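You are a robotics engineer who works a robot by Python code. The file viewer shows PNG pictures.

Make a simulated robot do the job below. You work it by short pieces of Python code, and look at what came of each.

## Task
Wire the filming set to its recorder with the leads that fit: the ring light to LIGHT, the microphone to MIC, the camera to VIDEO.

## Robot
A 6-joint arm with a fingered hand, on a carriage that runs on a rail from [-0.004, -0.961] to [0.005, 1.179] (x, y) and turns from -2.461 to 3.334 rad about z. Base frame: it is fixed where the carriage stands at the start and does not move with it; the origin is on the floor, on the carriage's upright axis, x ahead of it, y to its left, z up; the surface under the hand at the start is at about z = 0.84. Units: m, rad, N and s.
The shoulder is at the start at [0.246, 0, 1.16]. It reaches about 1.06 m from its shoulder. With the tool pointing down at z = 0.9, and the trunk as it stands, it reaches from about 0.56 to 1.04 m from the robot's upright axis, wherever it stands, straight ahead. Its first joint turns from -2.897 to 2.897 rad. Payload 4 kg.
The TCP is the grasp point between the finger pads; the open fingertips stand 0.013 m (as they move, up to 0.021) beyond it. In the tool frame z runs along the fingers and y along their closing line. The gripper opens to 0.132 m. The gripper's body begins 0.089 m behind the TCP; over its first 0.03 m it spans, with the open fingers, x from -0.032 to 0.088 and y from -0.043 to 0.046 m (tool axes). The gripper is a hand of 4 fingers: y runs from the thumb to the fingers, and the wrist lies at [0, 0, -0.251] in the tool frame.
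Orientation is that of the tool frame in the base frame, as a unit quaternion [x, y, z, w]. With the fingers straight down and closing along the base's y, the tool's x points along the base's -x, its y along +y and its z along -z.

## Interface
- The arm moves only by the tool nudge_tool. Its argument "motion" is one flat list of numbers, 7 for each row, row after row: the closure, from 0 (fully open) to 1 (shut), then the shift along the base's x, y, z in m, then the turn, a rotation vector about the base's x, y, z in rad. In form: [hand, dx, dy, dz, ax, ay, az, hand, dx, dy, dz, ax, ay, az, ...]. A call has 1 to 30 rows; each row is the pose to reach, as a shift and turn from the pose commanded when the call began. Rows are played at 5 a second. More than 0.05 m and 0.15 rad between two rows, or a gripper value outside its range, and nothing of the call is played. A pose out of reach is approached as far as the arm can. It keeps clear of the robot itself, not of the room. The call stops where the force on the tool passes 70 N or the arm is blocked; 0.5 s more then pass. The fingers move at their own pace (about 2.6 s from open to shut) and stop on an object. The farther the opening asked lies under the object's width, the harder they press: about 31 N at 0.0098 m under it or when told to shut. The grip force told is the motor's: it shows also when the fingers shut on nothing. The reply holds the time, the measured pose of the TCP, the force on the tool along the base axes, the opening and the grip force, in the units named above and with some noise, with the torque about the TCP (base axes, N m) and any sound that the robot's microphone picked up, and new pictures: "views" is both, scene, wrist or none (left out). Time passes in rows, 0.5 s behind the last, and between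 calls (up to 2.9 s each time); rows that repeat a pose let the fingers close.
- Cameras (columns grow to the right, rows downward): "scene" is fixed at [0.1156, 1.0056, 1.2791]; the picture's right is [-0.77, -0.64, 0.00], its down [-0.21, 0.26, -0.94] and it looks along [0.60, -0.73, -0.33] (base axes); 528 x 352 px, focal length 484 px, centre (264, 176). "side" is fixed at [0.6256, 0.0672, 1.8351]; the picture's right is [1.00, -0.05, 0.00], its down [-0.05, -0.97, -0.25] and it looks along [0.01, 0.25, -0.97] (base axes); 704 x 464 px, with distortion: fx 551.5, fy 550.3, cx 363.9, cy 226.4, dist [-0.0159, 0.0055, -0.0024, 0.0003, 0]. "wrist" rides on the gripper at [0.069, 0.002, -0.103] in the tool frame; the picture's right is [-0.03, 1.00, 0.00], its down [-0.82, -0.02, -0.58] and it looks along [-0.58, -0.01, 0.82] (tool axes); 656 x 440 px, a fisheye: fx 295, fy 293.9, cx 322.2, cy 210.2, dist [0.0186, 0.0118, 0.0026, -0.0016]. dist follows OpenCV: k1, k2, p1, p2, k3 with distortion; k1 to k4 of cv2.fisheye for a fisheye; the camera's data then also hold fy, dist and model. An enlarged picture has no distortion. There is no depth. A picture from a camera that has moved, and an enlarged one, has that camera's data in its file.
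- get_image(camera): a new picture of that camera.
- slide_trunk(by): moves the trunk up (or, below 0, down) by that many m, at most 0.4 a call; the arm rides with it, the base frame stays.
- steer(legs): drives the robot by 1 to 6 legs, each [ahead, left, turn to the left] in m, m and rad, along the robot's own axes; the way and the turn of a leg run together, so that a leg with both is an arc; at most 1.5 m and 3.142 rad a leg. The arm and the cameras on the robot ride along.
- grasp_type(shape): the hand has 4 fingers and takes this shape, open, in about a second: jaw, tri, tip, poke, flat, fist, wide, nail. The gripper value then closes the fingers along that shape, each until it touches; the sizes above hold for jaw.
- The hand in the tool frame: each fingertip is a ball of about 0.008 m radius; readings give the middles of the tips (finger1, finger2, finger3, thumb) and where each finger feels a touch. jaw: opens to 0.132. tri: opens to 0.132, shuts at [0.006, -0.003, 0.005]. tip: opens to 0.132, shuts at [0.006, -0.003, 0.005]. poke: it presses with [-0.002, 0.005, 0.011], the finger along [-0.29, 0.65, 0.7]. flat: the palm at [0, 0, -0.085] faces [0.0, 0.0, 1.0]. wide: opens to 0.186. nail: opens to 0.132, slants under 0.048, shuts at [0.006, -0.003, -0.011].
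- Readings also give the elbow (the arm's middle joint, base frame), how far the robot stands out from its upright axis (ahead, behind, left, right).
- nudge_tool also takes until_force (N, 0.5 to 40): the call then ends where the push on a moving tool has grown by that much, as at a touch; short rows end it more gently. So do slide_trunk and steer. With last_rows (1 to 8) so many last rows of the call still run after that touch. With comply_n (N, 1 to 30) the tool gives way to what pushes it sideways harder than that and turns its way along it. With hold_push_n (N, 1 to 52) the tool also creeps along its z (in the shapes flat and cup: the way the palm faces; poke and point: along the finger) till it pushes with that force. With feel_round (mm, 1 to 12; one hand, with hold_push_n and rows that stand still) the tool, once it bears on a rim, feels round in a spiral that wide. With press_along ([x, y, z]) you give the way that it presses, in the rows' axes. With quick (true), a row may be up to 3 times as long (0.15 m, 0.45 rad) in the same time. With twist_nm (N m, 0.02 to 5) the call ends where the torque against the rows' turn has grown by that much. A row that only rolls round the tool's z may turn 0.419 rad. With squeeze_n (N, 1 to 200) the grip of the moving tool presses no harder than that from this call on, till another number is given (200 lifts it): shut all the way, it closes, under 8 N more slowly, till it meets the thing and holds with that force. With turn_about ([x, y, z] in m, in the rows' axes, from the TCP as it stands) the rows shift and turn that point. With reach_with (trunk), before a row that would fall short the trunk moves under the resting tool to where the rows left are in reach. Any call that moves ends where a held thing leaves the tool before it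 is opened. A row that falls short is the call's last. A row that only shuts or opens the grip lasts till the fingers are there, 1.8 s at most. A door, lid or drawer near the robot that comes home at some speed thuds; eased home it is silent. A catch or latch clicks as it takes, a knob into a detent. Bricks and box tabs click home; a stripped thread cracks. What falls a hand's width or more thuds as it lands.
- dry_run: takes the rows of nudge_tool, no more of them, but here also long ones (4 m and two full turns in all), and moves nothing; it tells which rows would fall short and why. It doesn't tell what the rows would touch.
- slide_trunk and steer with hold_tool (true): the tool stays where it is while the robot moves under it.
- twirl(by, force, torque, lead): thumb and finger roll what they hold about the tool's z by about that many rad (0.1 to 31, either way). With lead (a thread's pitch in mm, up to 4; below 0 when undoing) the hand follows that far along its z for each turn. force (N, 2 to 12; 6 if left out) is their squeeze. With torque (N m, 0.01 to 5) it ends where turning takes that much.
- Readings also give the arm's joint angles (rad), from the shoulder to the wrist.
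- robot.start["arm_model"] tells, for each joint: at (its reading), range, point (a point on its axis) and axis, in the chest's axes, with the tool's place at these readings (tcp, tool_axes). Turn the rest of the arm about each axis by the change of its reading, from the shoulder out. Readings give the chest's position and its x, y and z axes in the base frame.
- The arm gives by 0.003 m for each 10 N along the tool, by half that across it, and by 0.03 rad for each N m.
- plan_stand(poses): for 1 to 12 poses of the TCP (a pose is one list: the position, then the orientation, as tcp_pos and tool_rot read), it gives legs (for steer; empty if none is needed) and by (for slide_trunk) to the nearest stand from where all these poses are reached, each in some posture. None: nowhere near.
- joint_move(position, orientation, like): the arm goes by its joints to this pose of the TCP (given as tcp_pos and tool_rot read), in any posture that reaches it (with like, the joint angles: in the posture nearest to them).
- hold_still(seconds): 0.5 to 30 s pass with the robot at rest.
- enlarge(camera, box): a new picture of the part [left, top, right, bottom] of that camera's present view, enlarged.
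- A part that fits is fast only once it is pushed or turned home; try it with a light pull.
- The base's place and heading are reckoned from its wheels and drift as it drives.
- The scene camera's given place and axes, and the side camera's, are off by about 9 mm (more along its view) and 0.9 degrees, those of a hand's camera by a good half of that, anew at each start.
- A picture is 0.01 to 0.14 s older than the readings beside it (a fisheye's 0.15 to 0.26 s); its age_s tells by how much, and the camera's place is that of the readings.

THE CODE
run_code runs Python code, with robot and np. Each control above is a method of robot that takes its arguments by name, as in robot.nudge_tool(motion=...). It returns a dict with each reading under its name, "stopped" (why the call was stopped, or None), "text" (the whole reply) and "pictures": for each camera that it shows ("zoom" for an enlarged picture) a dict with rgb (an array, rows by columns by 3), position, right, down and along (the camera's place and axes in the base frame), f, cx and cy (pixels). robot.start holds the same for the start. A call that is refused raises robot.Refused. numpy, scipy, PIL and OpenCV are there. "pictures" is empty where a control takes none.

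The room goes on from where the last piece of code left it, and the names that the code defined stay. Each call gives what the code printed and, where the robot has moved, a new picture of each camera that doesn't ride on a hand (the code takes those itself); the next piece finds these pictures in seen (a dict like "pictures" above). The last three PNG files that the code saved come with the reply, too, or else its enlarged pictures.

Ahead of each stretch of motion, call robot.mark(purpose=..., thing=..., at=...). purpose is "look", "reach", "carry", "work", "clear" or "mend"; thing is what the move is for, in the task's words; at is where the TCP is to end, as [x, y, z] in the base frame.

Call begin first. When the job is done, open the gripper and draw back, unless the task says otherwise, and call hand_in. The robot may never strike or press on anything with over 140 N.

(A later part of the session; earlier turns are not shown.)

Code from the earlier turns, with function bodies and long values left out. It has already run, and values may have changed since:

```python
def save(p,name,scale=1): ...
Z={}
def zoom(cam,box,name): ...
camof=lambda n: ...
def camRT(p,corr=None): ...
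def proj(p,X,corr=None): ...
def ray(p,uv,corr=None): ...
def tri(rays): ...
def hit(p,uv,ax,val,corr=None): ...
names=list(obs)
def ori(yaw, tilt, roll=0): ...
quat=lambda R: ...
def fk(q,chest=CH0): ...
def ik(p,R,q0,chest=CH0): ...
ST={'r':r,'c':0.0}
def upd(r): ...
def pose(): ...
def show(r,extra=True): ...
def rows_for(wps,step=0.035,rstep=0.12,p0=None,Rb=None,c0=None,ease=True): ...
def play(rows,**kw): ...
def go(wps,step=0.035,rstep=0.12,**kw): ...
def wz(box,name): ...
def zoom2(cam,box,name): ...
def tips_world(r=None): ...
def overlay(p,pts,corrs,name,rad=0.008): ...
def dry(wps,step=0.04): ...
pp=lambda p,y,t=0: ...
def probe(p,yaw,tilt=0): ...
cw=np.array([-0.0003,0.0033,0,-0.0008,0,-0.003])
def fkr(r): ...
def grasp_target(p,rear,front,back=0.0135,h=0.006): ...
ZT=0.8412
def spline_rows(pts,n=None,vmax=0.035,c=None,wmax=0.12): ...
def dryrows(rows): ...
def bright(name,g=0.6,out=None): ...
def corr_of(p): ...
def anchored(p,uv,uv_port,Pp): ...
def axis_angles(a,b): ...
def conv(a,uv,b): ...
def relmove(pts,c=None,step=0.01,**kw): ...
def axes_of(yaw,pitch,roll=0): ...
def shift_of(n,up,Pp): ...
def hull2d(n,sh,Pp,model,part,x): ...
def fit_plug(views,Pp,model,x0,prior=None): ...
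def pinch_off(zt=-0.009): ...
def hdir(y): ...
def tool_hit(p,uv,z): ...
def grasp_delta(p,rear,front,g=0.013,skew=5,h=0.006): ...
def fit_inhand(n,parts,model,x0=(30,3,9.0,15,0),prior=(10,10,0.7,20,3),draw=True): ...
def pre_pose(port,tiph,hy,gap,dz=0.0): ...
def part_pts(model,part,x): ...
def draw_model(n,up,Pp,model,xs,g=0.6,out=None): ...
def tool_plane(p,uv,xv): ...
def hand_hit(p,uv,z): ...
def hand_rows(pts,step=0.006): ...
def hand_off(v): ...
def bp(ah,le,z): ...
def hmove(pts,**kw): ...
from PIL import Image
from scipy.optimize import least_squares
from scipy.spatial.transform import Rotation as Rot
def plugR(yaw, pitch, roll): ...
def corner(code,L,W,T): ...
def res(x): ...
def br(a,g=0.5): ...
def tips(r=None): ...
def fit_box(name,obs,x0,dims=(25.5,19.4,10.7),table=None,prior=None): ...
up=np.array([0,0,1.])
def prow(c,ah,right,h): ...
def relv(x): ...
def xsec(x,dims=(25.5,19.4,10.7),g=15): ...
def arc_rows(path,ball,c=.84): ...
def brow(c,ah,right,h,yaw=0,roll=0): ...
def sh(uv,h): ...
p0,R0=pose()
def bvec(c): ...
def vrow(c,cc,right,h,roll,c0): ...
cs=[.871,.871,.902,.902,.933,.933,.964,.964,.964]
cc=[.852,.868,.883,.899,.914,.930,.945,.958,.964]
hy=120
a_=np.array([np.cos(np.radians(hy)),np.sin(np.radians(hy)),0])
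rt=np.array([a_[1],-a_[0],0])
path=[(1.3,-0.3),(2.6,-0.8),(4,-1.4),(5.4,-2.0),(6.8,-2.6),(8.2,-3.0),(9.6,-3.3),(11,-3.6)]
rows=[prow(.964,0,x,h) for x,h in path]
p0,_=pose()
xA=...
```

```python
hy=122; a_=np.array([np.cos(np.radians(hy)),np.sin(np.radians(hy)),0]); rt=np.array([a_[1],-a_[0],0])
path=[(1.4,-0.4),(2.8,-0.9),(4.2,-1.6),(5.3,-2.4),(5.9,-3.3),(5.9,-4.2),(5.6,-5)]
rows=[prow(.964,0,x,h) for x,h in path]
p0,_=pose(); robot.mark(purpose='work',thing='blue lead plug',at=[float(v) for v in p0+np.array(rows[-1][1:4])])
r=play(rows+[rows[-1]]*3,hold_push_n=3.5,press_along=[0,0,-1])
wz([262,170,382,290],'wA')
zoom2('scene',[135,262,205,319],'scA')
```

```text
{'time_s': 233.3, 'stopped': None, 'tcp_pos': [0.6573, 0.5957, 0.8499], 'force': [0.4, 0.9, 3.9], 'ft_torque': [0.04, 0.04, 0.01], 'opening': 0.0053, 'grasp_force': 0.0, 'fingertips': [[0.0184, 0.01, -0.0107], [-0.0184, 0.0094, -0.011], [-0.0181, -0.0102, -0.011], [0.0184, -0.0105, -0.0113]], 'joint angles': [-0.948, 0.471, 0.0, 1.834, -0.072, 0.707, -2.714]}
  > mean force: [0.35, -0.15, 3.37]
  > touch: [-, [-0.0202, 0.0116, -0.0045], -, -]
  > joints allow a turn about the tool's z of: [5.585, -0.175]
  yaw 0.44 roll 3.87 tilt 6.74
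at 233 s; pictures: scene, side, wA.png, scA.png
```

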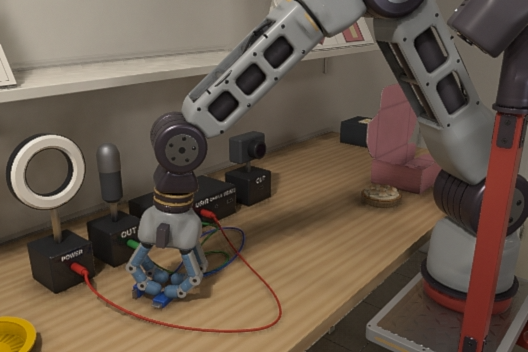

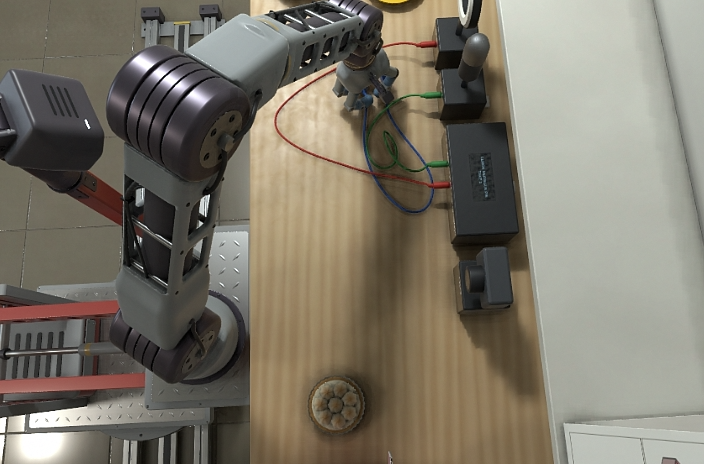

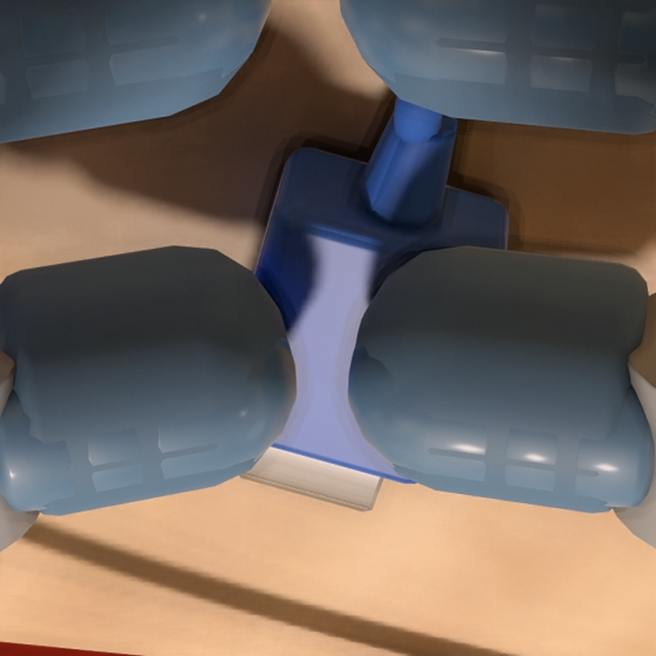

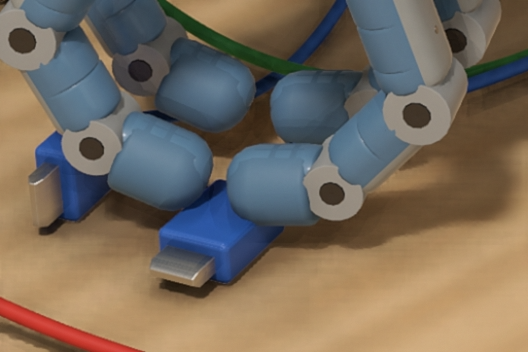

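```python
def fit_pts(name,pts,x0,table=None,prior=None,quiet=False):
    # pts: list of (model xyz mm in flat frame: x to tip, y left, z up ; uv)
    def res(x):
        R=plugR(*x[3:6]); out=[]
        for m,uv in pts: out+=list((np.array(proj(Z[name],x[:3]+R@np.array(m)/1000,cw))-uv)/2)
        if table is not None: out.append((x[2]-table-0.0054)*2000)
        if prior is not None: out+=list((x-x0)/np.array(prior))
        return np.array(out)
    s=least_squares(res,np.array(x0,float),x_scale=[.001]*3+[1]*3)
    if not quiet: print('fit',np.round(s.x,4),'res',np.round(s.fun,1))
    return s.x
xA=fit_pts('wA',[((-25.5,-9.7,-5.35),(290,145)),((-25.5,9.7,-5.35),(511,200)),((-25.5,-9.7,5.35),(273,213)),((9,-6.5,1),(240,476)),((9,6.5,1),(372,511))],[0.64,0.62,0.8466,107,0,0],table=ZT,prior=[1,1,1,50,1,1])
rel=(tips()-xA[:3])@plugR(xA[3],0,0)*1000; print(np.round(rel,1))
zoom2('side',[350,70,410,125],'sdB')
r3=robot.get_image(camera='wrist'); Image.fromarray(r3['pictures']['wrist']['rgb']).resize((1312,880),Image.LANCZOS).save('wrist_now.png')
```

```text
fit [  0.6406   0.6258   0.8476 108.6793   1.0961  -0.0689] res [ 1.6 -0.1 -2.3  0.7  0.1  0.2  1.1 -0.3 -0.3 -1.   2.1  0.   0.   0.   0.   1.1 -0.1]
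[[-54.5   0.4  11.4]
 [-18.6   8.7  12. ]
 [-14.3 -10.2  14.6]
 [-49.6 -19.3  14.8]]
at 233 s; pictures: sdB.png, wrist_now.png
```

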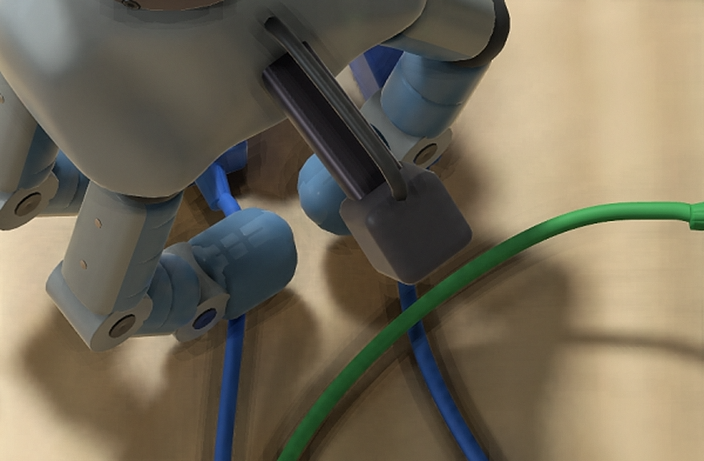

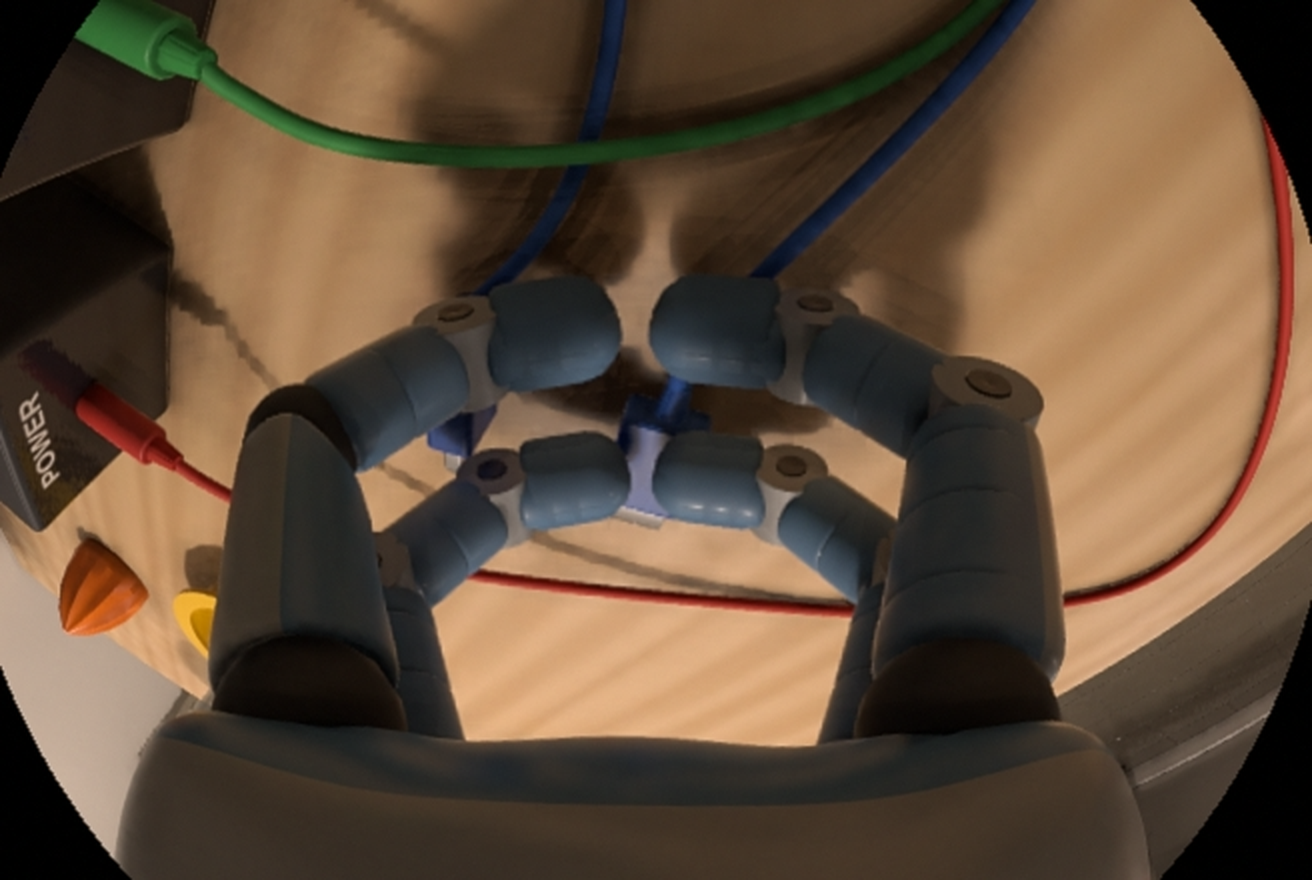

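```python
T4=tips(); mid=(T4[1]+T4[2])/2
midcam=np.array(hit(Z['wA'],(323,388),2,mid[2],cw)); F=plugR(xA[3],0,0)
print('mid by readings',np.round((mid-xA[:3])@F*1000,1),'by picture',np.round((midcam-xA[:3])@F*1000,1))
off=((midcam-xA[:3])@F*1000)
hy=108.7; a_=F[:,0]; rt=-F[:,1]
p0,R0=pose(); R1=ori(109,0,0)
bm=np.array([-0.018,0,-0.011]); bl=np.array([-0.018,0.0078,-0.011])
dR=Rot.from_matrix(R1@R0.T).as_rotvec(); print(np.degrees(dR))
rows=[]
for f in [0.15,0.35,0.58,0.8,0.95,1]:
    Rr=Rot.from_rotvec(dR*f).as_matrix()
    d=-(Rr@R0@bm-R0@bm)+rt*off[1]/1000*f
    d[2]=-(Rr@R0@bl-R0@bl)[2]-0.0004*f
    rows.append([.964,*d,*(dR*f)])
print(np.round(rows,4))
robot.mark(purpose='work',thing='blue lead plug',at=[float(v) for v in p0+np.array(rows[-1][1:4])])
r=play(rows+[rows[-1]]*2,hold_push_n=5,press_along=[0,0,-1])
wz([262,170,382,290],'wA')
zoom2('scene',[130,262,200,319],'scA')
```

```text
mid by readings [-16.4  -0.8  13.3] by picture [-16.   -2.1  13.3]
[ -0.   0. 109.]
[[ 0.964   0.0033  0.0036 -0.0001 -0.      0.      0.2854]
 [ 0.964   0.0058  0.0096 -0.0001 -0.      0.      0.6658]
 [ 0.964   0.0056  0.0172 -0.0002 -0.      0.      1.1034]
 [ 0.964   0.0023  0.024  -0.0003 -0.      0.      1.5219]
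 [ 0.964  -0.0015  0.0277 -0.0004 -0.      0.      1.8073]
 [ 0.964  -0.003   0.0286 -0.0004 -0.      0.      1.9024]]
Traceback (most recent call last):
  File "code129", line 18, in <module>
    r=play(rows+[rows[-1]]*2,hold_push_n=5,press_along=[0,0,-1])
  File "code12", line 30, in play
    r=robot.nudge_tool(motion=[float(x) for row in rows for x in row],**kw); ST['c']=rows[-1][0]; upd(r); show(r); return r
Refused: row 1 steps farther than a row can; nothing moved
at 233 s; pictures: scene, side
```

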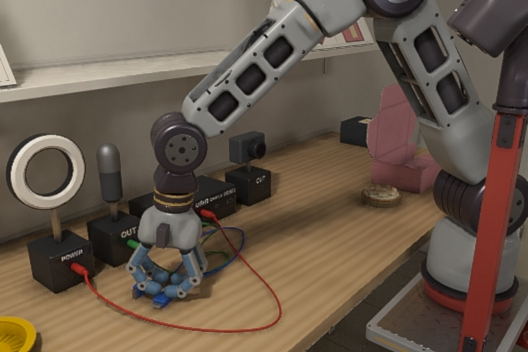

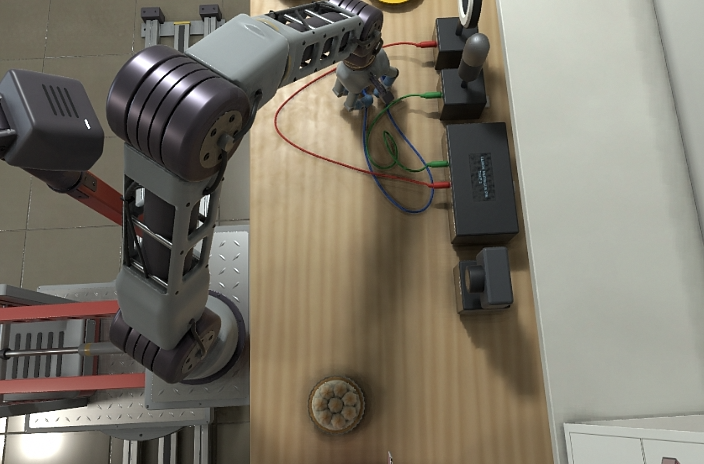

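```python
import types
mine={'res','corner','x0','s','R','r','tips','rows','path','up','rt','a_','hy','ball','F','off','mid','br','sh','old','new','cs','cc','N','pw','ps','pin','piv','tgt','R0','R1','p0','W_','ims','r2','r3','xA','rel','dx','bm','bl','dR','T4','Rr','d','f','g','k','n','t','X','uv','rv','Rt'}
for n,fn in list(globals().items()):
    if isinstance(fn,types.FunctionType):
        def names(c):
            out=set(c.co_names)
            for k in c.co_consts:
                if isinstance(k,types.CodeType): out|=names(k)
            return out
        u=names(fn.__code__)&mine
        if u: print(n,u)
R0=np.diag([-1.,1,-1])
print(np.round(ori(0,0,0),3)); show(ST['r'])
```

```text
res {'corner'}
ori {'R0'}
show {'R0'}
spline_rows {'R0'}
grasp_delta {'R0'}
fit_inhand {'R0'}
hand_hit {'R0'}
hand_rows {'R0'}
sh {'ps'}
hand_off {'R0'}
hmove {'R0'}
fit_box {'corner'}
prow {'a_', 'rt', 'up'}
relv {'tips'}
xsec {'corner'}
arc_rows {'a_', 'rt', 'up'}
brow {'ball', 'a_', 'rt', 'up'}
bvec {'R0'}
vrow {'a_', 'rt', 'up'}
[[-1.  0.  0.]
 [ 0.  1.  0.]
 [ 0.  0. -1.]]
{'time_s': 233.3, 'stopped': None, 'tcp_pos': [0.6573, 0.5957, 0.8499], 'force': [0.4, 0.9, 3.9], 'ft_torque': [0.04, 0.04, 0.01], 'opening': 0.0053, 'grasp_force': 0.0, 'fingertips': [[0.0184, 0.01, -0.0107], [-0.0184, 0.0094, -0.011], [-0.0181, -0.0102, -0.011], [0.0184, -0.0105, -0.0113]], 'joint angles': [-0.948, 0.471, 0.0, 1.834, -0.072, 0.707, -2.714]}
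  > mean force: [0.35, -0.15, 3.37]
  > touch: [-, [-0.0202, 0.0116, -0.0045], -, -]
  > joints allow a turn about the tool's z of: [5.585, -0.175]
  yaw 122.59 roll -7.84 tilt 0.24
at 233 s; pictures: none, as the robot has not moved
```

```python
p0,Rc=pose(); R1=ori(109,0,0)
dR=Rot.from_matrix(R1@Rc.T).as_rotvec(); print(np.degrees(dR))
assert np.linalg.norm(dR)<0.35
rows=[]
for f in [0.15,0.35,0.58,0.8,0.95,1]:
    Rr=Rot.from_rotvec(dR*f).as_matrix()
    d=-(Rr@Rc@bm-Rc@bm)+rt*off[1]/1000*f
    d[2]=-(Rr@Rc@bl-Rc@bl)[2]-0.0004*f
    rows.append([.964,*d,*(dR*f)])
print(np.round(rows,4))
robot.mark(purpose='work',thing='blue lead plug',at=[float(v) for v in p0+np.array(rows[-1][1:4])])
r=play(rows+[rows[-1]]*2,hold_push_n=5,press_along=[0,0,-1])
wz([262,170,382,290],'wA')
zoom2('scene',[130,262,200,319],'scA')
```

```text
[ -3.6397   6.9738 -13.5836]
[[ 0.964  -0.001  -0.0006 -0.0003 -0.0095  0.0183 -0.0356]
 [ 0.964  -0.0024 -0.0013 -0.0006 -0.0222  0.0426 -0.083 ]
 [ 0.964  -0.004  -0.0021 -0.001  -0.0368  0.0706 -0.1375]
 [ 0.964  -0.0056 -0.0028 -0.0013 -0.0508  0.0974 -0.1897]
 [ 0.964  -0.0067 -0.0032 -0.0014 -0.0603  0.1156 -0.2252]
 [ 0.964  -0.0071 -0.0034 -0.0015 -0.0635  0.1217 -0.2371]]
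{'time_s': 235.1, 'stopped': None, 'tcp_pos': [0.6503, 0.5937, 0.8499], 'force': [2.3, -0.4, 4.6], 'ft_torque': [0.04, 0.03, -0.01], 'opening': 0.0043, 'grasp_force': 0.0, 'fingertips': [[0.0181, 0.0097, -0.0105], [-0.0189, 0.0101, -0.0099], [-0.0181, -0.0102, -0.011], [0.0184, -0.0105, -0.0113]], 'joint angles': [-0.934, 0.518, 0.0, 1.745, -0.003, 0.876, -2.538]}
  > mean force: [1.34, -0.3, 4.53]
  > touch: [-, [-0.0181, 0.0098, -0.003], -, -]
  > joints allow a turn about the tool's z of: [5.411, -0.349]
  yaw 108.80 roll -0.16 tilt -0.03
at 236 s; pictures: scene, side, wA.png, scA.png
```

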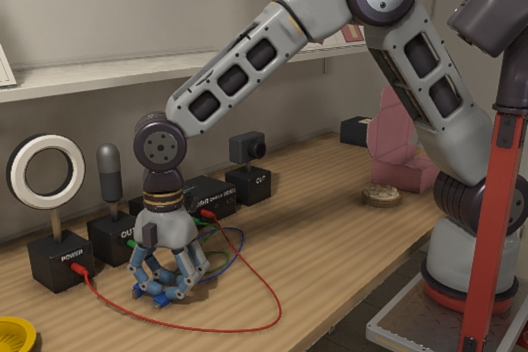

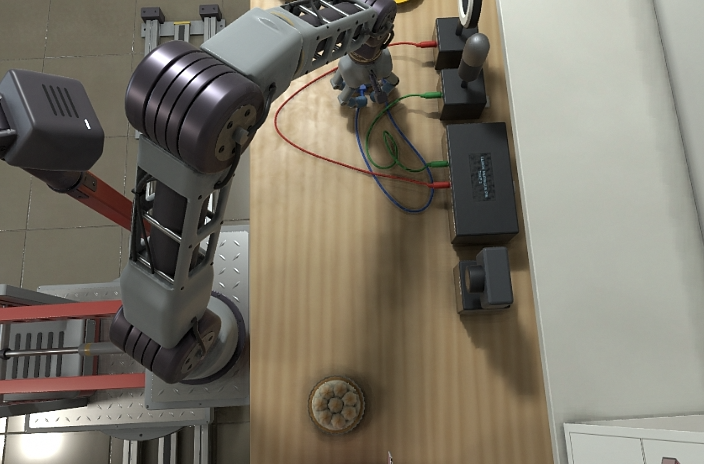

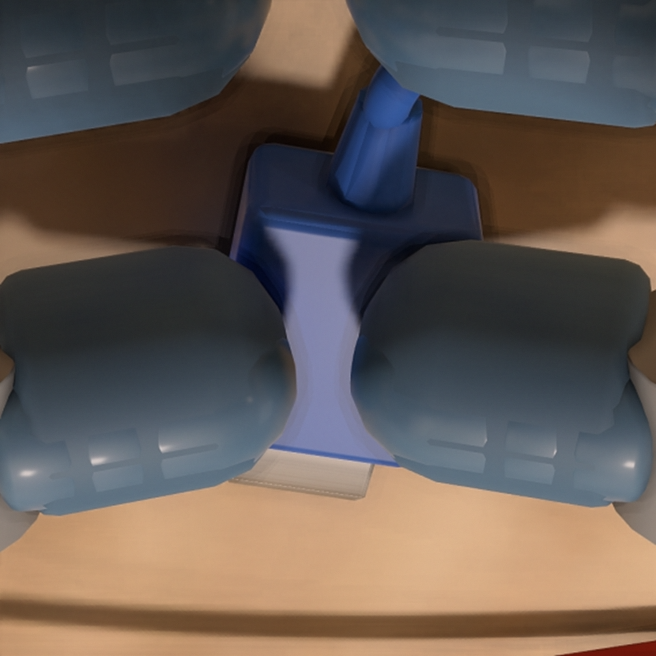

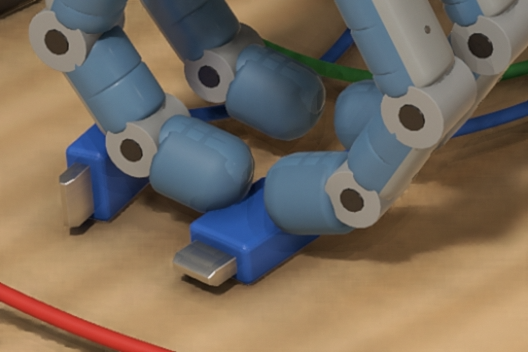

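```python
xA=fit_pts('wA',[((-25.5,-9.7,-5.35),(254,142)),((-25.5,9.7,-5.35),(476,177)),((-25.5,-9.7,5.35),(239,208)),((9,-6.5,1),(229,483)),((9,6.5,1),(364,499))],[0.64,0.62,0.8466,101,0,0],table=ZT,prior=[1,1,1,50,2,2])
T4=tips(); mid=(T4[1]+T4[2])/2
midcam=np.array(hit(Z['wA'],(324,388),2,mid[2],cw)); F=plugR(xA[3],0,0)
off=((midcam-xA[:3])@F*1000); print('mid by picture',np.round(off,1)); print(np.round((T4-xA[:3])@F*1000,1))
zoom2('side',[345,65,405,120],'sdB')
```

```text
fit [ 0.6427  0.6255  0.847  97.9929  0.2371  2.6882] res [-0.3 -1.  -1.7  0.1  1.3  0.7  0.8 -1.3 -0.2  1.2  0.8  0.   0.   0.  -0.1  0.1  1.3]
mid by picture [-15.2  -1.4  13.3]
[[-52.2   3.   13.4]
 [-15.9  10.4  12.7]
 [-12.9  -9.7  13.9]
 [-48.7 -16.9  14.2]]
at 236 s; pictures: sdB.png
```

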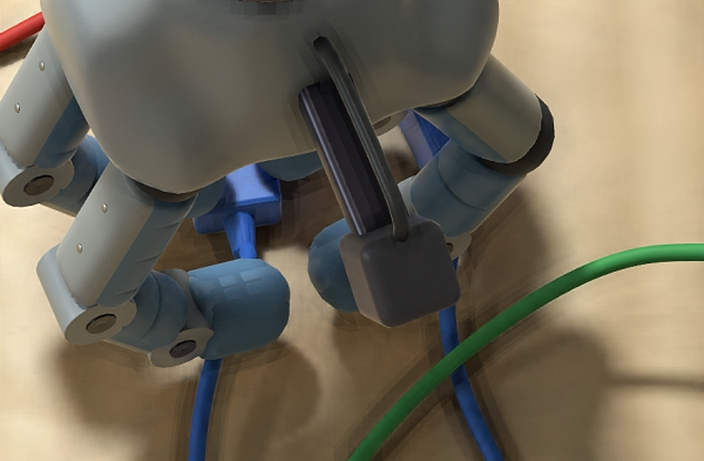

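```python
hy=104; a_=np.array([np.cos(np.radians(hy)),np.sin(np.radians(hy)),0]); rt=np.array([a_[1],-a_[0],0])
seq=[(.93,-0.6,0),(.93,-1.2,-0.1),(.905,-1.7,-0.4),(.905,-2,-0.7),(.88,-2.5,-1.3),(.88,-3.5,-2),(.88,-5.5,-2.3),(.856,-7.5,-3.3),(.856,-9,-5),(.856,-10,-6.5),(.856,-10.5,-7.5),(.856,-10.5,-8),(.856,-10.5,-8),(.856,-10.5,-8)]
rows=[prow(c,0,x,h) for c,x,h in seq]
p0,_=pose(); robot.mark(purpose='reach',thing='blue lead plug',at=[float(v) for v in p0+np.array(prow(0,0,-10.5,-13)[1:4])])
r=play(rows,hold_push_n=5,press_along=[0,0,-1])
wz([262,170,382,290],'wA')
zoom2('scene',[130,262,200,319],'scA')
```

```text
{'time_s': 239.5, 'stopped': None, 'tcp_pos': [0.641, 0.5918, 0.8485], 'force': [1.9, 0.4, 8.1], 'ft_torque': [0.15, -0.04, -0.01], 'opening': 0.019, 'grasp_force': 0.0, 'fingertips': [[0.0182, 0.0176, -0.0113], [-0.0178, 0.0179, -0.0111], [-0.0175, -0.0175, -0.0112], [0.0189, -0.0175, -0.011]], 'joint angles': [-0.946, 0.503, 0.0, 1.775, -0.003, 0.857, -2.525]}
  > mean force: [2.31, 0.57, 7.44]
  > touch: [-, -, [-0.0179, -0.0128, -0.0031], -]
  > joints allow a turn about the tool's z of: [5.411, -0.349]
  yaw 108.96 roll -0.41 tilt 0.01
at 240 s; pictures: scene, side, wA.png, scA.png
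```

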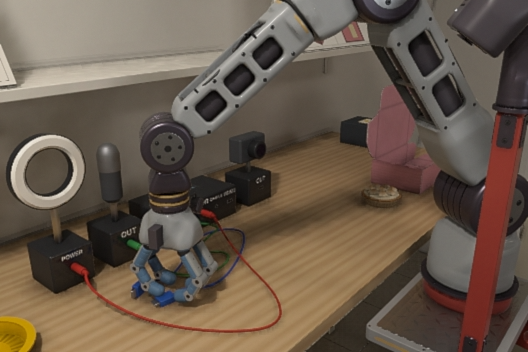

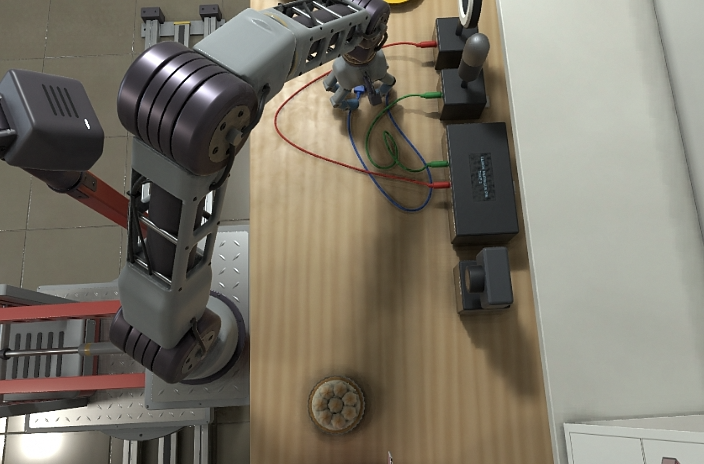

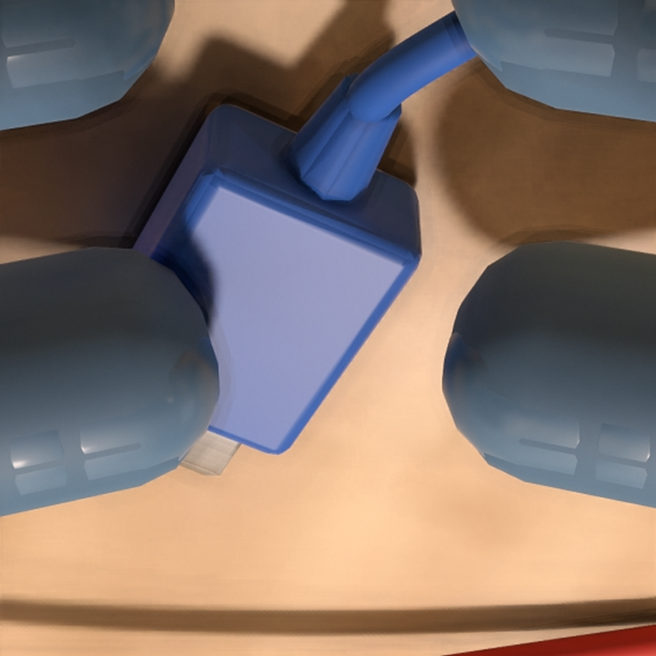

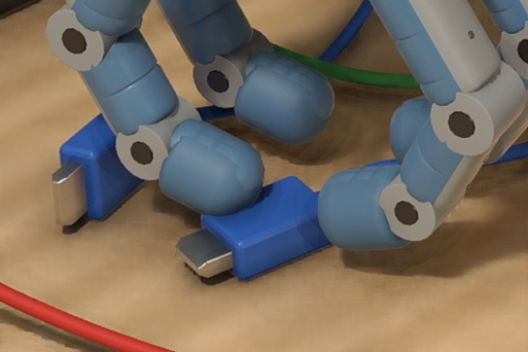

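```python
def fitA(pts,x0,name='wA',prior=[1,1,1,50,3,3]):
    x=fit_pts(name,pts,x0,table=ZT,prior=prior)
    T4=tips(); mid=(T4[1]+T4[2])/2
    F=plugR(x[3],0,0); rel=(T4-x[:3])@F*1000; rel[:,1]-=1.5
    print('tips in plug frame (ahead,left,up)'); print(np.round(rel,1)); return x
Lb,Wb,Tb=25.5,9.7,5.35
xA=fitA([((-Lb,-Wb,-Tb),(217,100)),((-Lb,Wb,-Tb),(414,186)),((-Lb,-Wb,Tb),(206,168)),((-Lb,Wb,Tb),(423,262)),((0,Wb,Tb),(286,458)),((9,6.5,1),(219,476))],[0.645,0.62,0.8466,82,0,0])
zoom2('side',[335,65,405,135],'sdB')
r3=robot.get_image(camera='wrist'); Image.fromarray(r3['pictures']['wrist']['rgb']).resize((1312,880),Image.LANCZOS).save('wrist_now.png')
```

```text
fit [ 0.6449  0.6226  0.8469 80.8852 -0.0477  0.4493] res [-0.1  0.3  1.3  0.5  0.4  0.7 -1.3 -1.4  0.3 -0.  -0.6 -0.3  0.5 -0.   0.   0.  -0.  -0.   0.1]
tips in plug frame (ahead,left,up)
[[-55.4   4.5  12.8]
 [-23.8  21.7  12.6]
 [ -7.4  -9.7  13. ]
 [-39.5 -26.8  12.8]]
at 240 s; pictures: sdB.png, wrist_now.png
```

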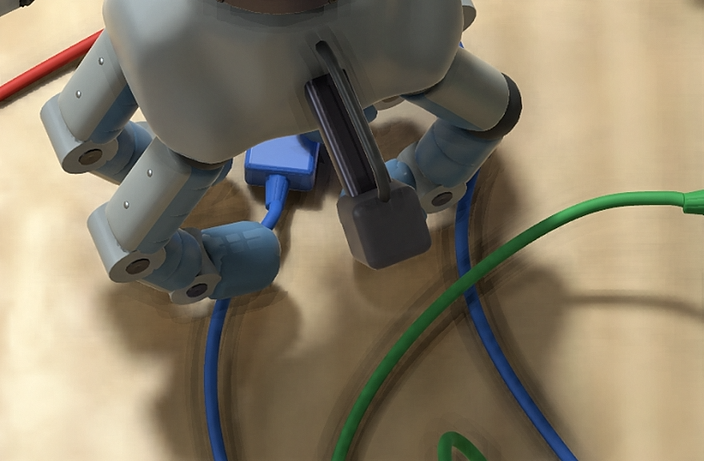

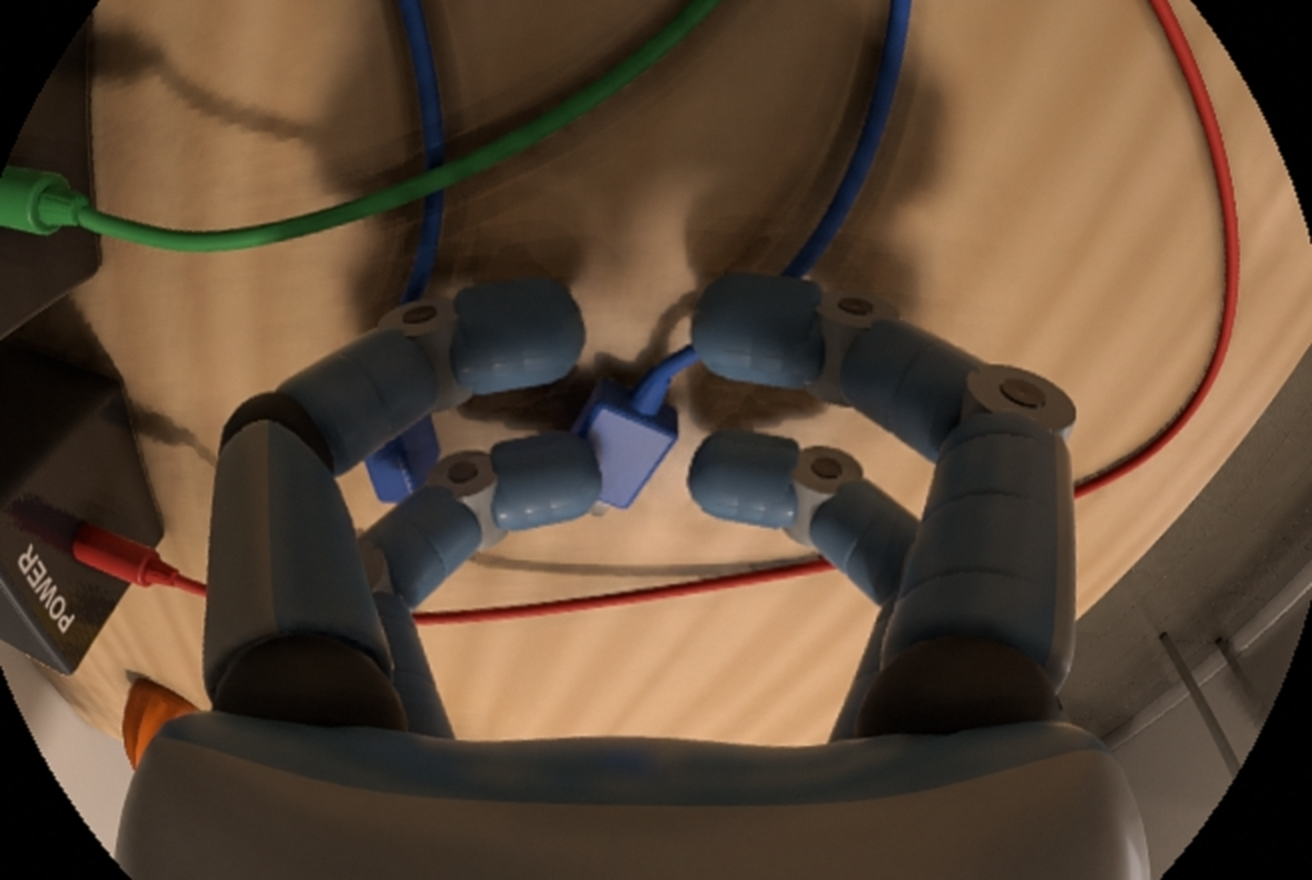

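```python
p0,Rc=pose(); bc=np.array([-0.018,-0.0135,-0.004])   # contact under the right front tip
F=plugR(xA[3],0,0); a_=F[:,0]; rt=-F[:,1]
rows=[]
for yw,tl,ah,ri in [(107,-3,0,0),(103,-6,0,0),(98,-7,-0.5,0.3),(93,-7,-1.5,0.7),(88,-6,-3,1.1),(84,-4,-4.5,1.5),(81.5,-2,-5.5,1.8),(81,-1,-6,2)]:
    R1=ori(yw,tl,0); rv=Rot.from_matrix(R1@Rc.T).as_rotvec()
    d=-(R1@bc-Rc@bc)+(a_*ah+rt*ri)/1000
    rows.append([.856,*d,*rv])
print(np.round(rows,4))
robot.mark(purpose='mend',thing='blue lead plug',at=[float(v) for v in p0+np.array(rows[-1][1:4])])
r=play(rows+[rows[-1]]*2,hold_push_n=3.5,press_along=[0,0,-1])
wz([262,170,382,290],'wA')
zoom2('scene',[130,262,200,319],'scA')
```

```text
[[ 0.856  -0.0007  0.0001  0.001  -0.0522 -0.0094 -0.0345]
 [ 0.856  -0.0021  0.0005  0.002  -0.1029 -0.022  -0.1044]
 [ 0.856  -0.0037  0.0008  0.0023 -0.1209 -0.0216 -0.1916]
 [ 0.856  -0.0052  0.0008  0.0023 -0.1219 -0.0163 -0.2787]
 [ 0.856  -0.0066  0.0004  0.002  -0.1055 -0.0084 -0.3659]
 [ 0.856  -0.0077 -0.      0.0014 -0.071  -0.0008 -0.4358]
 [ 0.856  -0.0082 -0.0002  0.0007 -0.036   0.004  -0.4794]
 [ 0.856  -0.0082 -0.0006  0.0004 -0.0184  0.0057 -0.4881]]
{'time_s': 242.1, 'stopped': None, 'tcp_pos': [0.6331, 0.5891, 0.8502], 'force': [-0.6, 1.7, 2.6], 'ft_torque': [0.04, -0.04, 0.03], 'opening': 0.0192, 'grasp_force': 0.0, 'fingertips': [[0.0178, 0.0173, -0.0112], [-0.0178, 0.0179, -0.0111], [-0.0179, -0.0173, -0.0097], [0.0189, -0.0175, -0.011]], 'joint angles': [-0.958, 0.499, 0.0, 1.777, 0.0, 0.883, -2.028]}
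  > mean force: [-0.62, 1.23, 3.24]
  > touch: [-, -, [-0.0218, -0.0128, -0.0023], -]
  > joints allow a turn about the tool's z of: [4.887, -0.873]
  yaw 80.91 roll 0.42 tilt -0.85
at 242 s; pictures: scene, side, wA.png, scA.png
```

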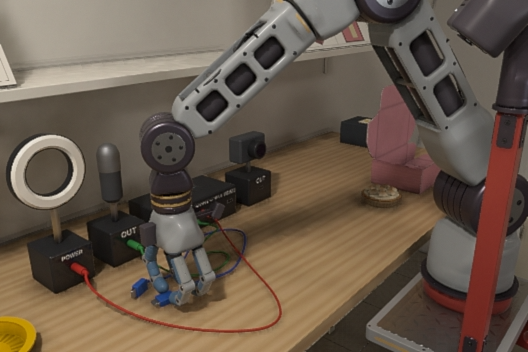

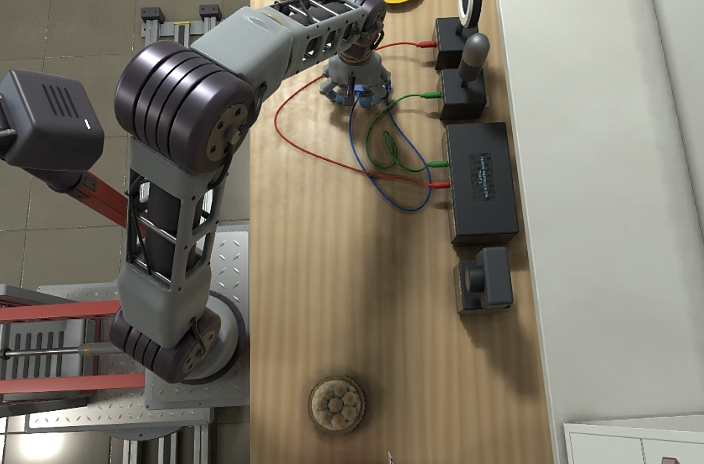

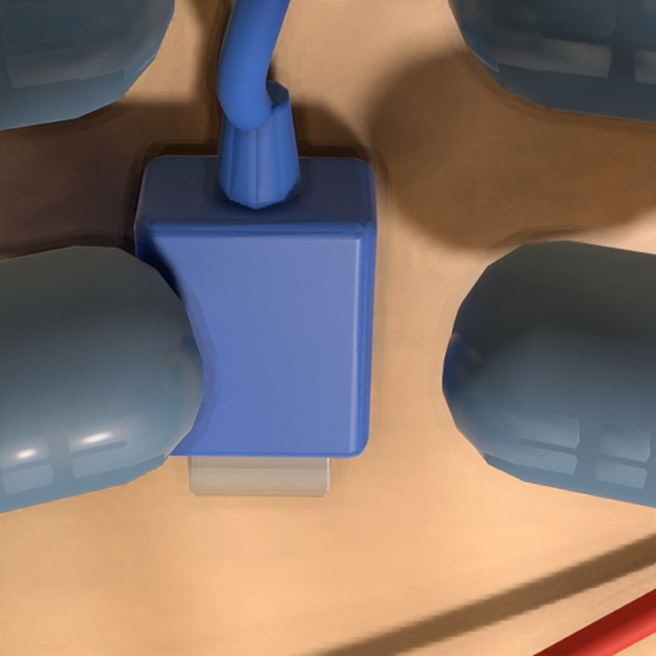

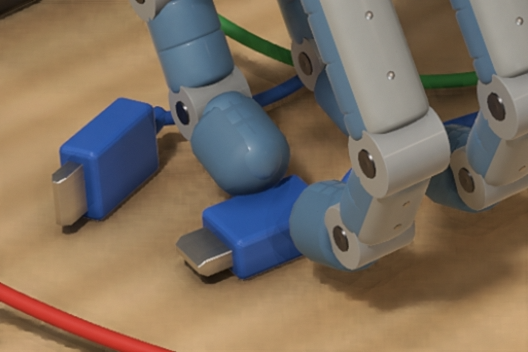

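```python
xA=fitA([((-Lb,-Wb,-Tb),(146,155)),((-Lb,Wb,-Tb),(372,158)),((-Lb,-Wb,Tb),(135,224)),((-Lb,Wb,Tb),(377,224)),((0,Wb,Tb),(367,457)),((9,6.5,1),(329,496)),((9,-6.5,1),(190,495))],[0.645,0.62,0.8466,81,0,0])
F=plugR(xA[3],0,0); a_=F[:,0]; rt=-F[:,1]
seq=[(-1,1.2,0),(-2,2.4,-0.1),(-2.5,3.6,-0.6),(-2.5,4.7,-1.6),(-2.5,5.5,-3),(-2.5,5.9,-4.6),(-2.5,6,-6.2),(-2.5,6,-7.5),(-2.5,6,-8.3),(-2.5,6,-8.5),(-2.5,6,-8.5),(-2.5,6,-8.5)]
rows=[prow(.856,*s_) for s_ in seq]
p0,_=pose(); robot.mark(purpose='reach',thing='blue lead plug',at=[float(v) for v in p0+np.array(prow(0,-2.5,6,-13)[1:4])])
r=play(rows,hold_push_n=4.5,press_along=[0,0,-1])
wz([262,170,382,290],'wA')
zoom2('scene',[130,262,200,319],'scA')
```

```text
fit [ 0.6435  0.6222  0.8475 78.6012  0.5878 -0.6562] res [ 1.   0.1 -1.1 -0.7  1.3 -0.1 -1.   0.6 -0.9 -0.1 -0.7 -0.4  1.3  0.1  1.8 -0.   0.   0.  -0.   0.2 -0.2]
tips in plug frame (ahead,left,up)
[[-52.8  18.7  14.3]
 [-17.3  20.7  13.7]
 [-15.8 -14.5  12. ]
 [-52.5 -16.1  13.9]]
{'time_s': 245.0, 'stopped': None, 'tcp_pos': [0.6376, 0.5868, 0.8459], 'force': [0.0, 0.5, 0.2], 'ft_torque': [0.01, -0.01, 0.0], 'opening': 0.0198, 'grasp_force': 0.0, 'fingertips': [[0.0178, 0.0173, -0.0112], [-0.0178, 0.0179, -0.0111], [-0.0184, -0.0185, -0.0104], [0.0183, -0.0178, -0.0113]], 'joint angles': [-0.946, 0.506, 0.0, 1.777, 0.0, 0.88, -2.039]}
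  > mean force: [0.35, 0.07, 1.36]
  > touch: [-, [-0.0225, 0.0127, -0.0041], -, -]
  > joints allow a turn about the tool's z of: [5.061, -0.873]
  yaw 80.91 roll 0.48 tilt -1.09
at 245 s; pictures: scene, side, wA.png, scA.png
```

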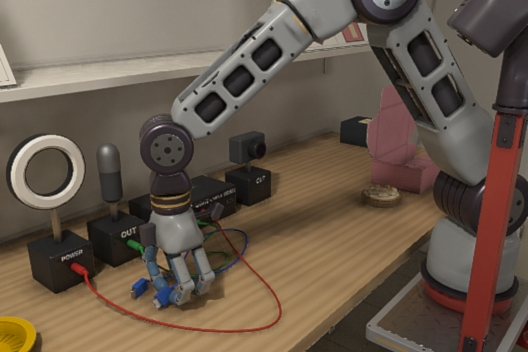

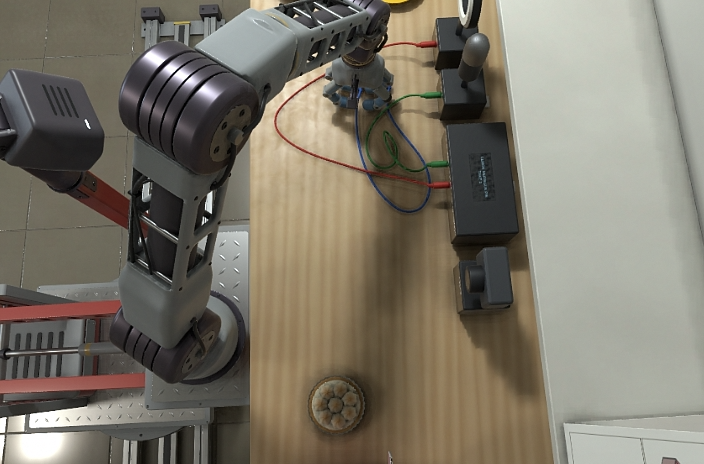

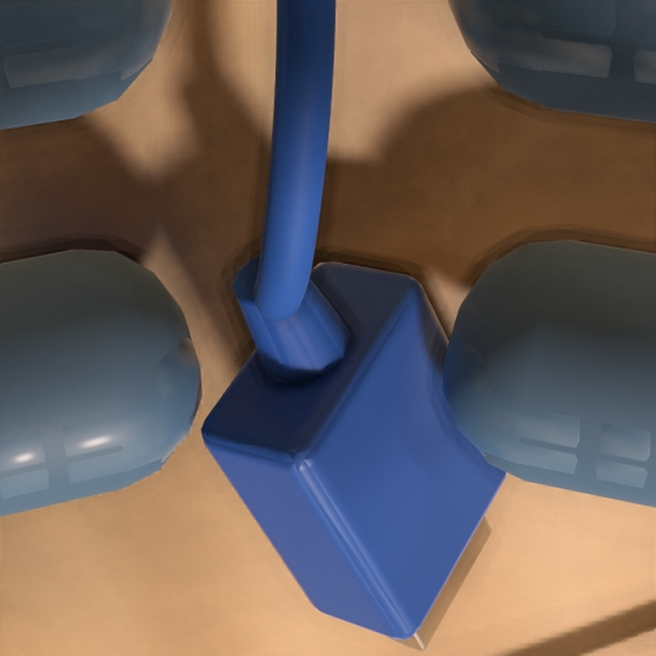

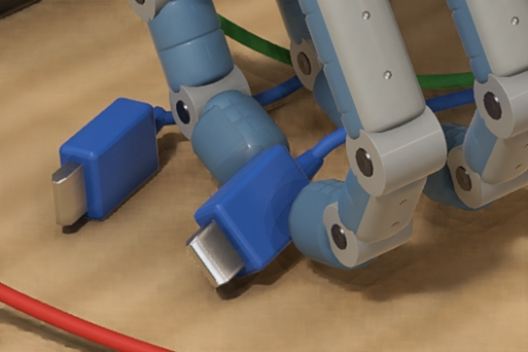

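```python
wz([262,185,382,305],'wA')
xA=None
r3=robot.get_image(camera='wrist'); Image.fromarray(r3['pictures']['wrist']['rgb']).resize((1312,880),Image.LANCZOS).save('wrist_now.png')
zoom2('side',[330,60,450,230],'sdB')
```

```text
at 245 s; pictures: wA.png, wrist_now.png, sdB.png
```

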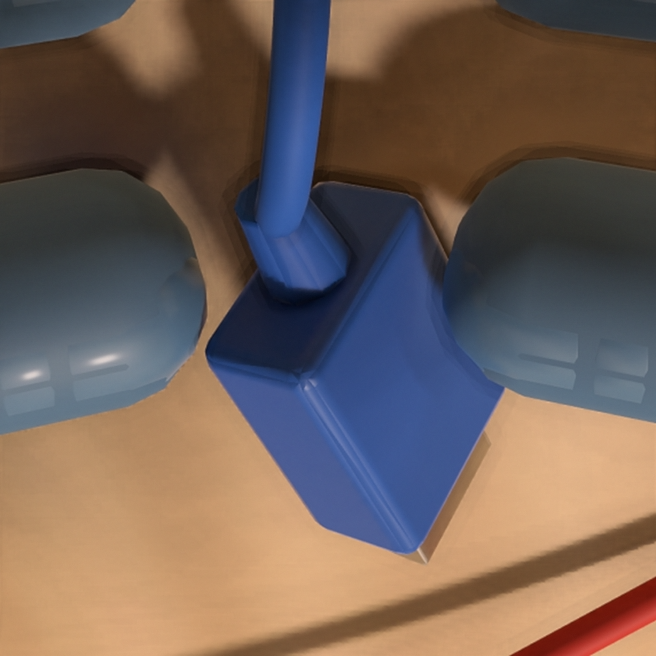

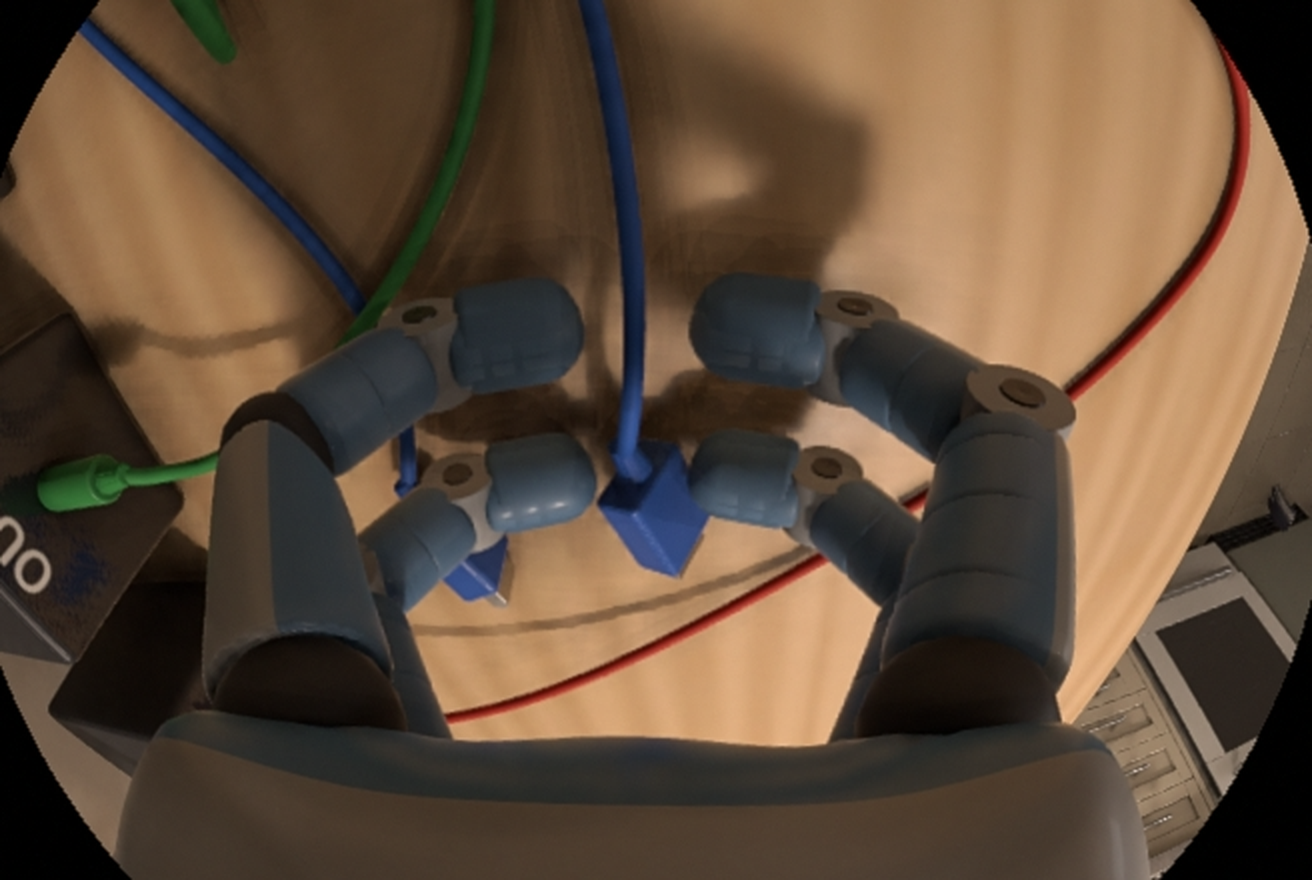

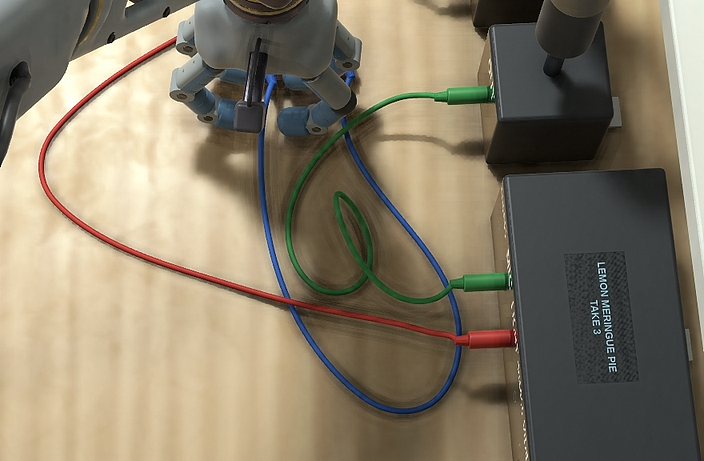

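```python
xA=fit_box('wA',{'RTR':(204,351),'RTL':(301,378),'RBL':(416,195),'RBR':(318,182),'FTL':(412,557),'FTR':(320,526),'FBL':(504,389)},[0.64,0.63,0.8518,100,0,38],table=ZT)
xsec(xA,g=22); print(np.round(tips(),4)); print(ST['r']['text'][:330])
```

```text
fit [  0.6368   0.6274   0.8518 101.1574  -4.7193  34.0154] res [-1.6  0.   0.9 -1.2  0.6  1.4 -0.2  0.8  0.4  0.3 -1.7  0.7  1.7 -1.8 -0.8]
BR right -1.0 h 1.4
BL right -9.9 h 7.4
TL right 1.0 h 23.4
TR right 9.9 h 17.4
left ball right -16.0 h 15.6 back 16.9
right ball right 18.3 h 14.6 back 29.0
[[0.6178 0.5722 0.8576]
 [0.6229 0.6074 0.8568]
 [0.6589 0.6022 0.8558]
 [0.6524 0.5661 0.8574]]
time_s: 245.0
tcp_pos: [0.6376, 0.5868, 0.8459]
tool_rot: [-0.649, 0.761, -0.003, -0.01]
force: [0.0, 0.5, 0.2]
mean force: [0.35, 0.07, 1.36]
ft_torque: [0.01, -0.01, 0.0]
opening: 0.0198
grasp_force: 0.0
shape: nail
fingertips: [[0.0178, 0.0173, -0.0112], [-0.0178, 0.0179, -0.0111], [-0.0184, -0.0185, -0.0104], [0.0183, -0.017
at 245 s; pictures: none, as the robot has not moved
```

```python
p0,Rc=pose()
F=plugR(104,0,0); a_=F[:,0]; rt=-F[:,1]
midv=np.array([-0.018,0,-0.011]); m0=p0+Rc@midv
print('front mid in plug frame',np.round((m0-xA[:3])@F*1000,1))
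def mrows(keys,p0,Rc,m0,pt=midv):
    rows=[]
    for c,ah,ri,h,yw,tl,ro in keys:
        R1=ori(yw,tl,ro); rv=Rot.from_matrix(R1@Rc.T).as_rotvec()
        rows.append([c,*(m0+(a_*ah+rt*ri+up*h)/1000-R1@pt-p0),*rv])
    return rows
keys=[(.856,2,0,0,86,-1,0),(.856,4.5,-1,-0.5,93,0,0),(.856,7,-4,-1.5,100,0,0),(.856,8,-10,-2.5,106,0,0),(.856,8,-17,-3,110,0,0),(.856,8,-24,-3,113,0,0),(.856,8,-31,-3,114,0,0),(.856,8,-36,-3,115,0,0),(.856,8,-37,-2,115,0,0),
      (.856,8,-34,4,115,-3,-1),(.856,8,-33,11,115,-7,-3),(.88,8,-33,17,115,-11,-5),(.92,8,-33,19,115,-14,-7),(.96,8,-33,18.5,115,-15,-8)]
rows=mrows(keys,p0,Rc,m0)
robot.mark(purpose='mend',thing='blue lead plug',at=[float(v) for v in p0+np.array(rows[-1][1:4])])
r=play(rows+[rows[-1]]*3)
wz([262,170,382,290],'wA')
zoom2('scene',[155,262,225,319],'scA')
```

```text
front mid in plug frame [-22.9   1.8   4.8]
{'time_s': 249.2, 'stopped': None, 'tcp_pos': [0.6163, 0.585, 0.8698], 'force': [0.1, 0.6, -0.1], 'ft_torque': [0.0, 0.03, 0.03], 'opening': 0.0055, 'grasp_force': 0.1, 'fingertips': [[0.0184, 0.0091, -0.0121], [-0.0184, 0.0089, -0.0118], [-0.0172, -0.0087, -0.0116], [0.0185, -0.0107, -0.012]], 'joint angles': [-1.112, 0.475, 0.0, 1.791, -0.354, 0.963, -2.236]}
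  > mean force: [-0.15, 0.13, -0.62]
  > joints allow a turn about the tool's z of: [5.236, -0.698]
  yaw 115.31 roll -7.92 tilt -15.04
at 249 s; pictures: scene, side, wA.png, scA.png
```

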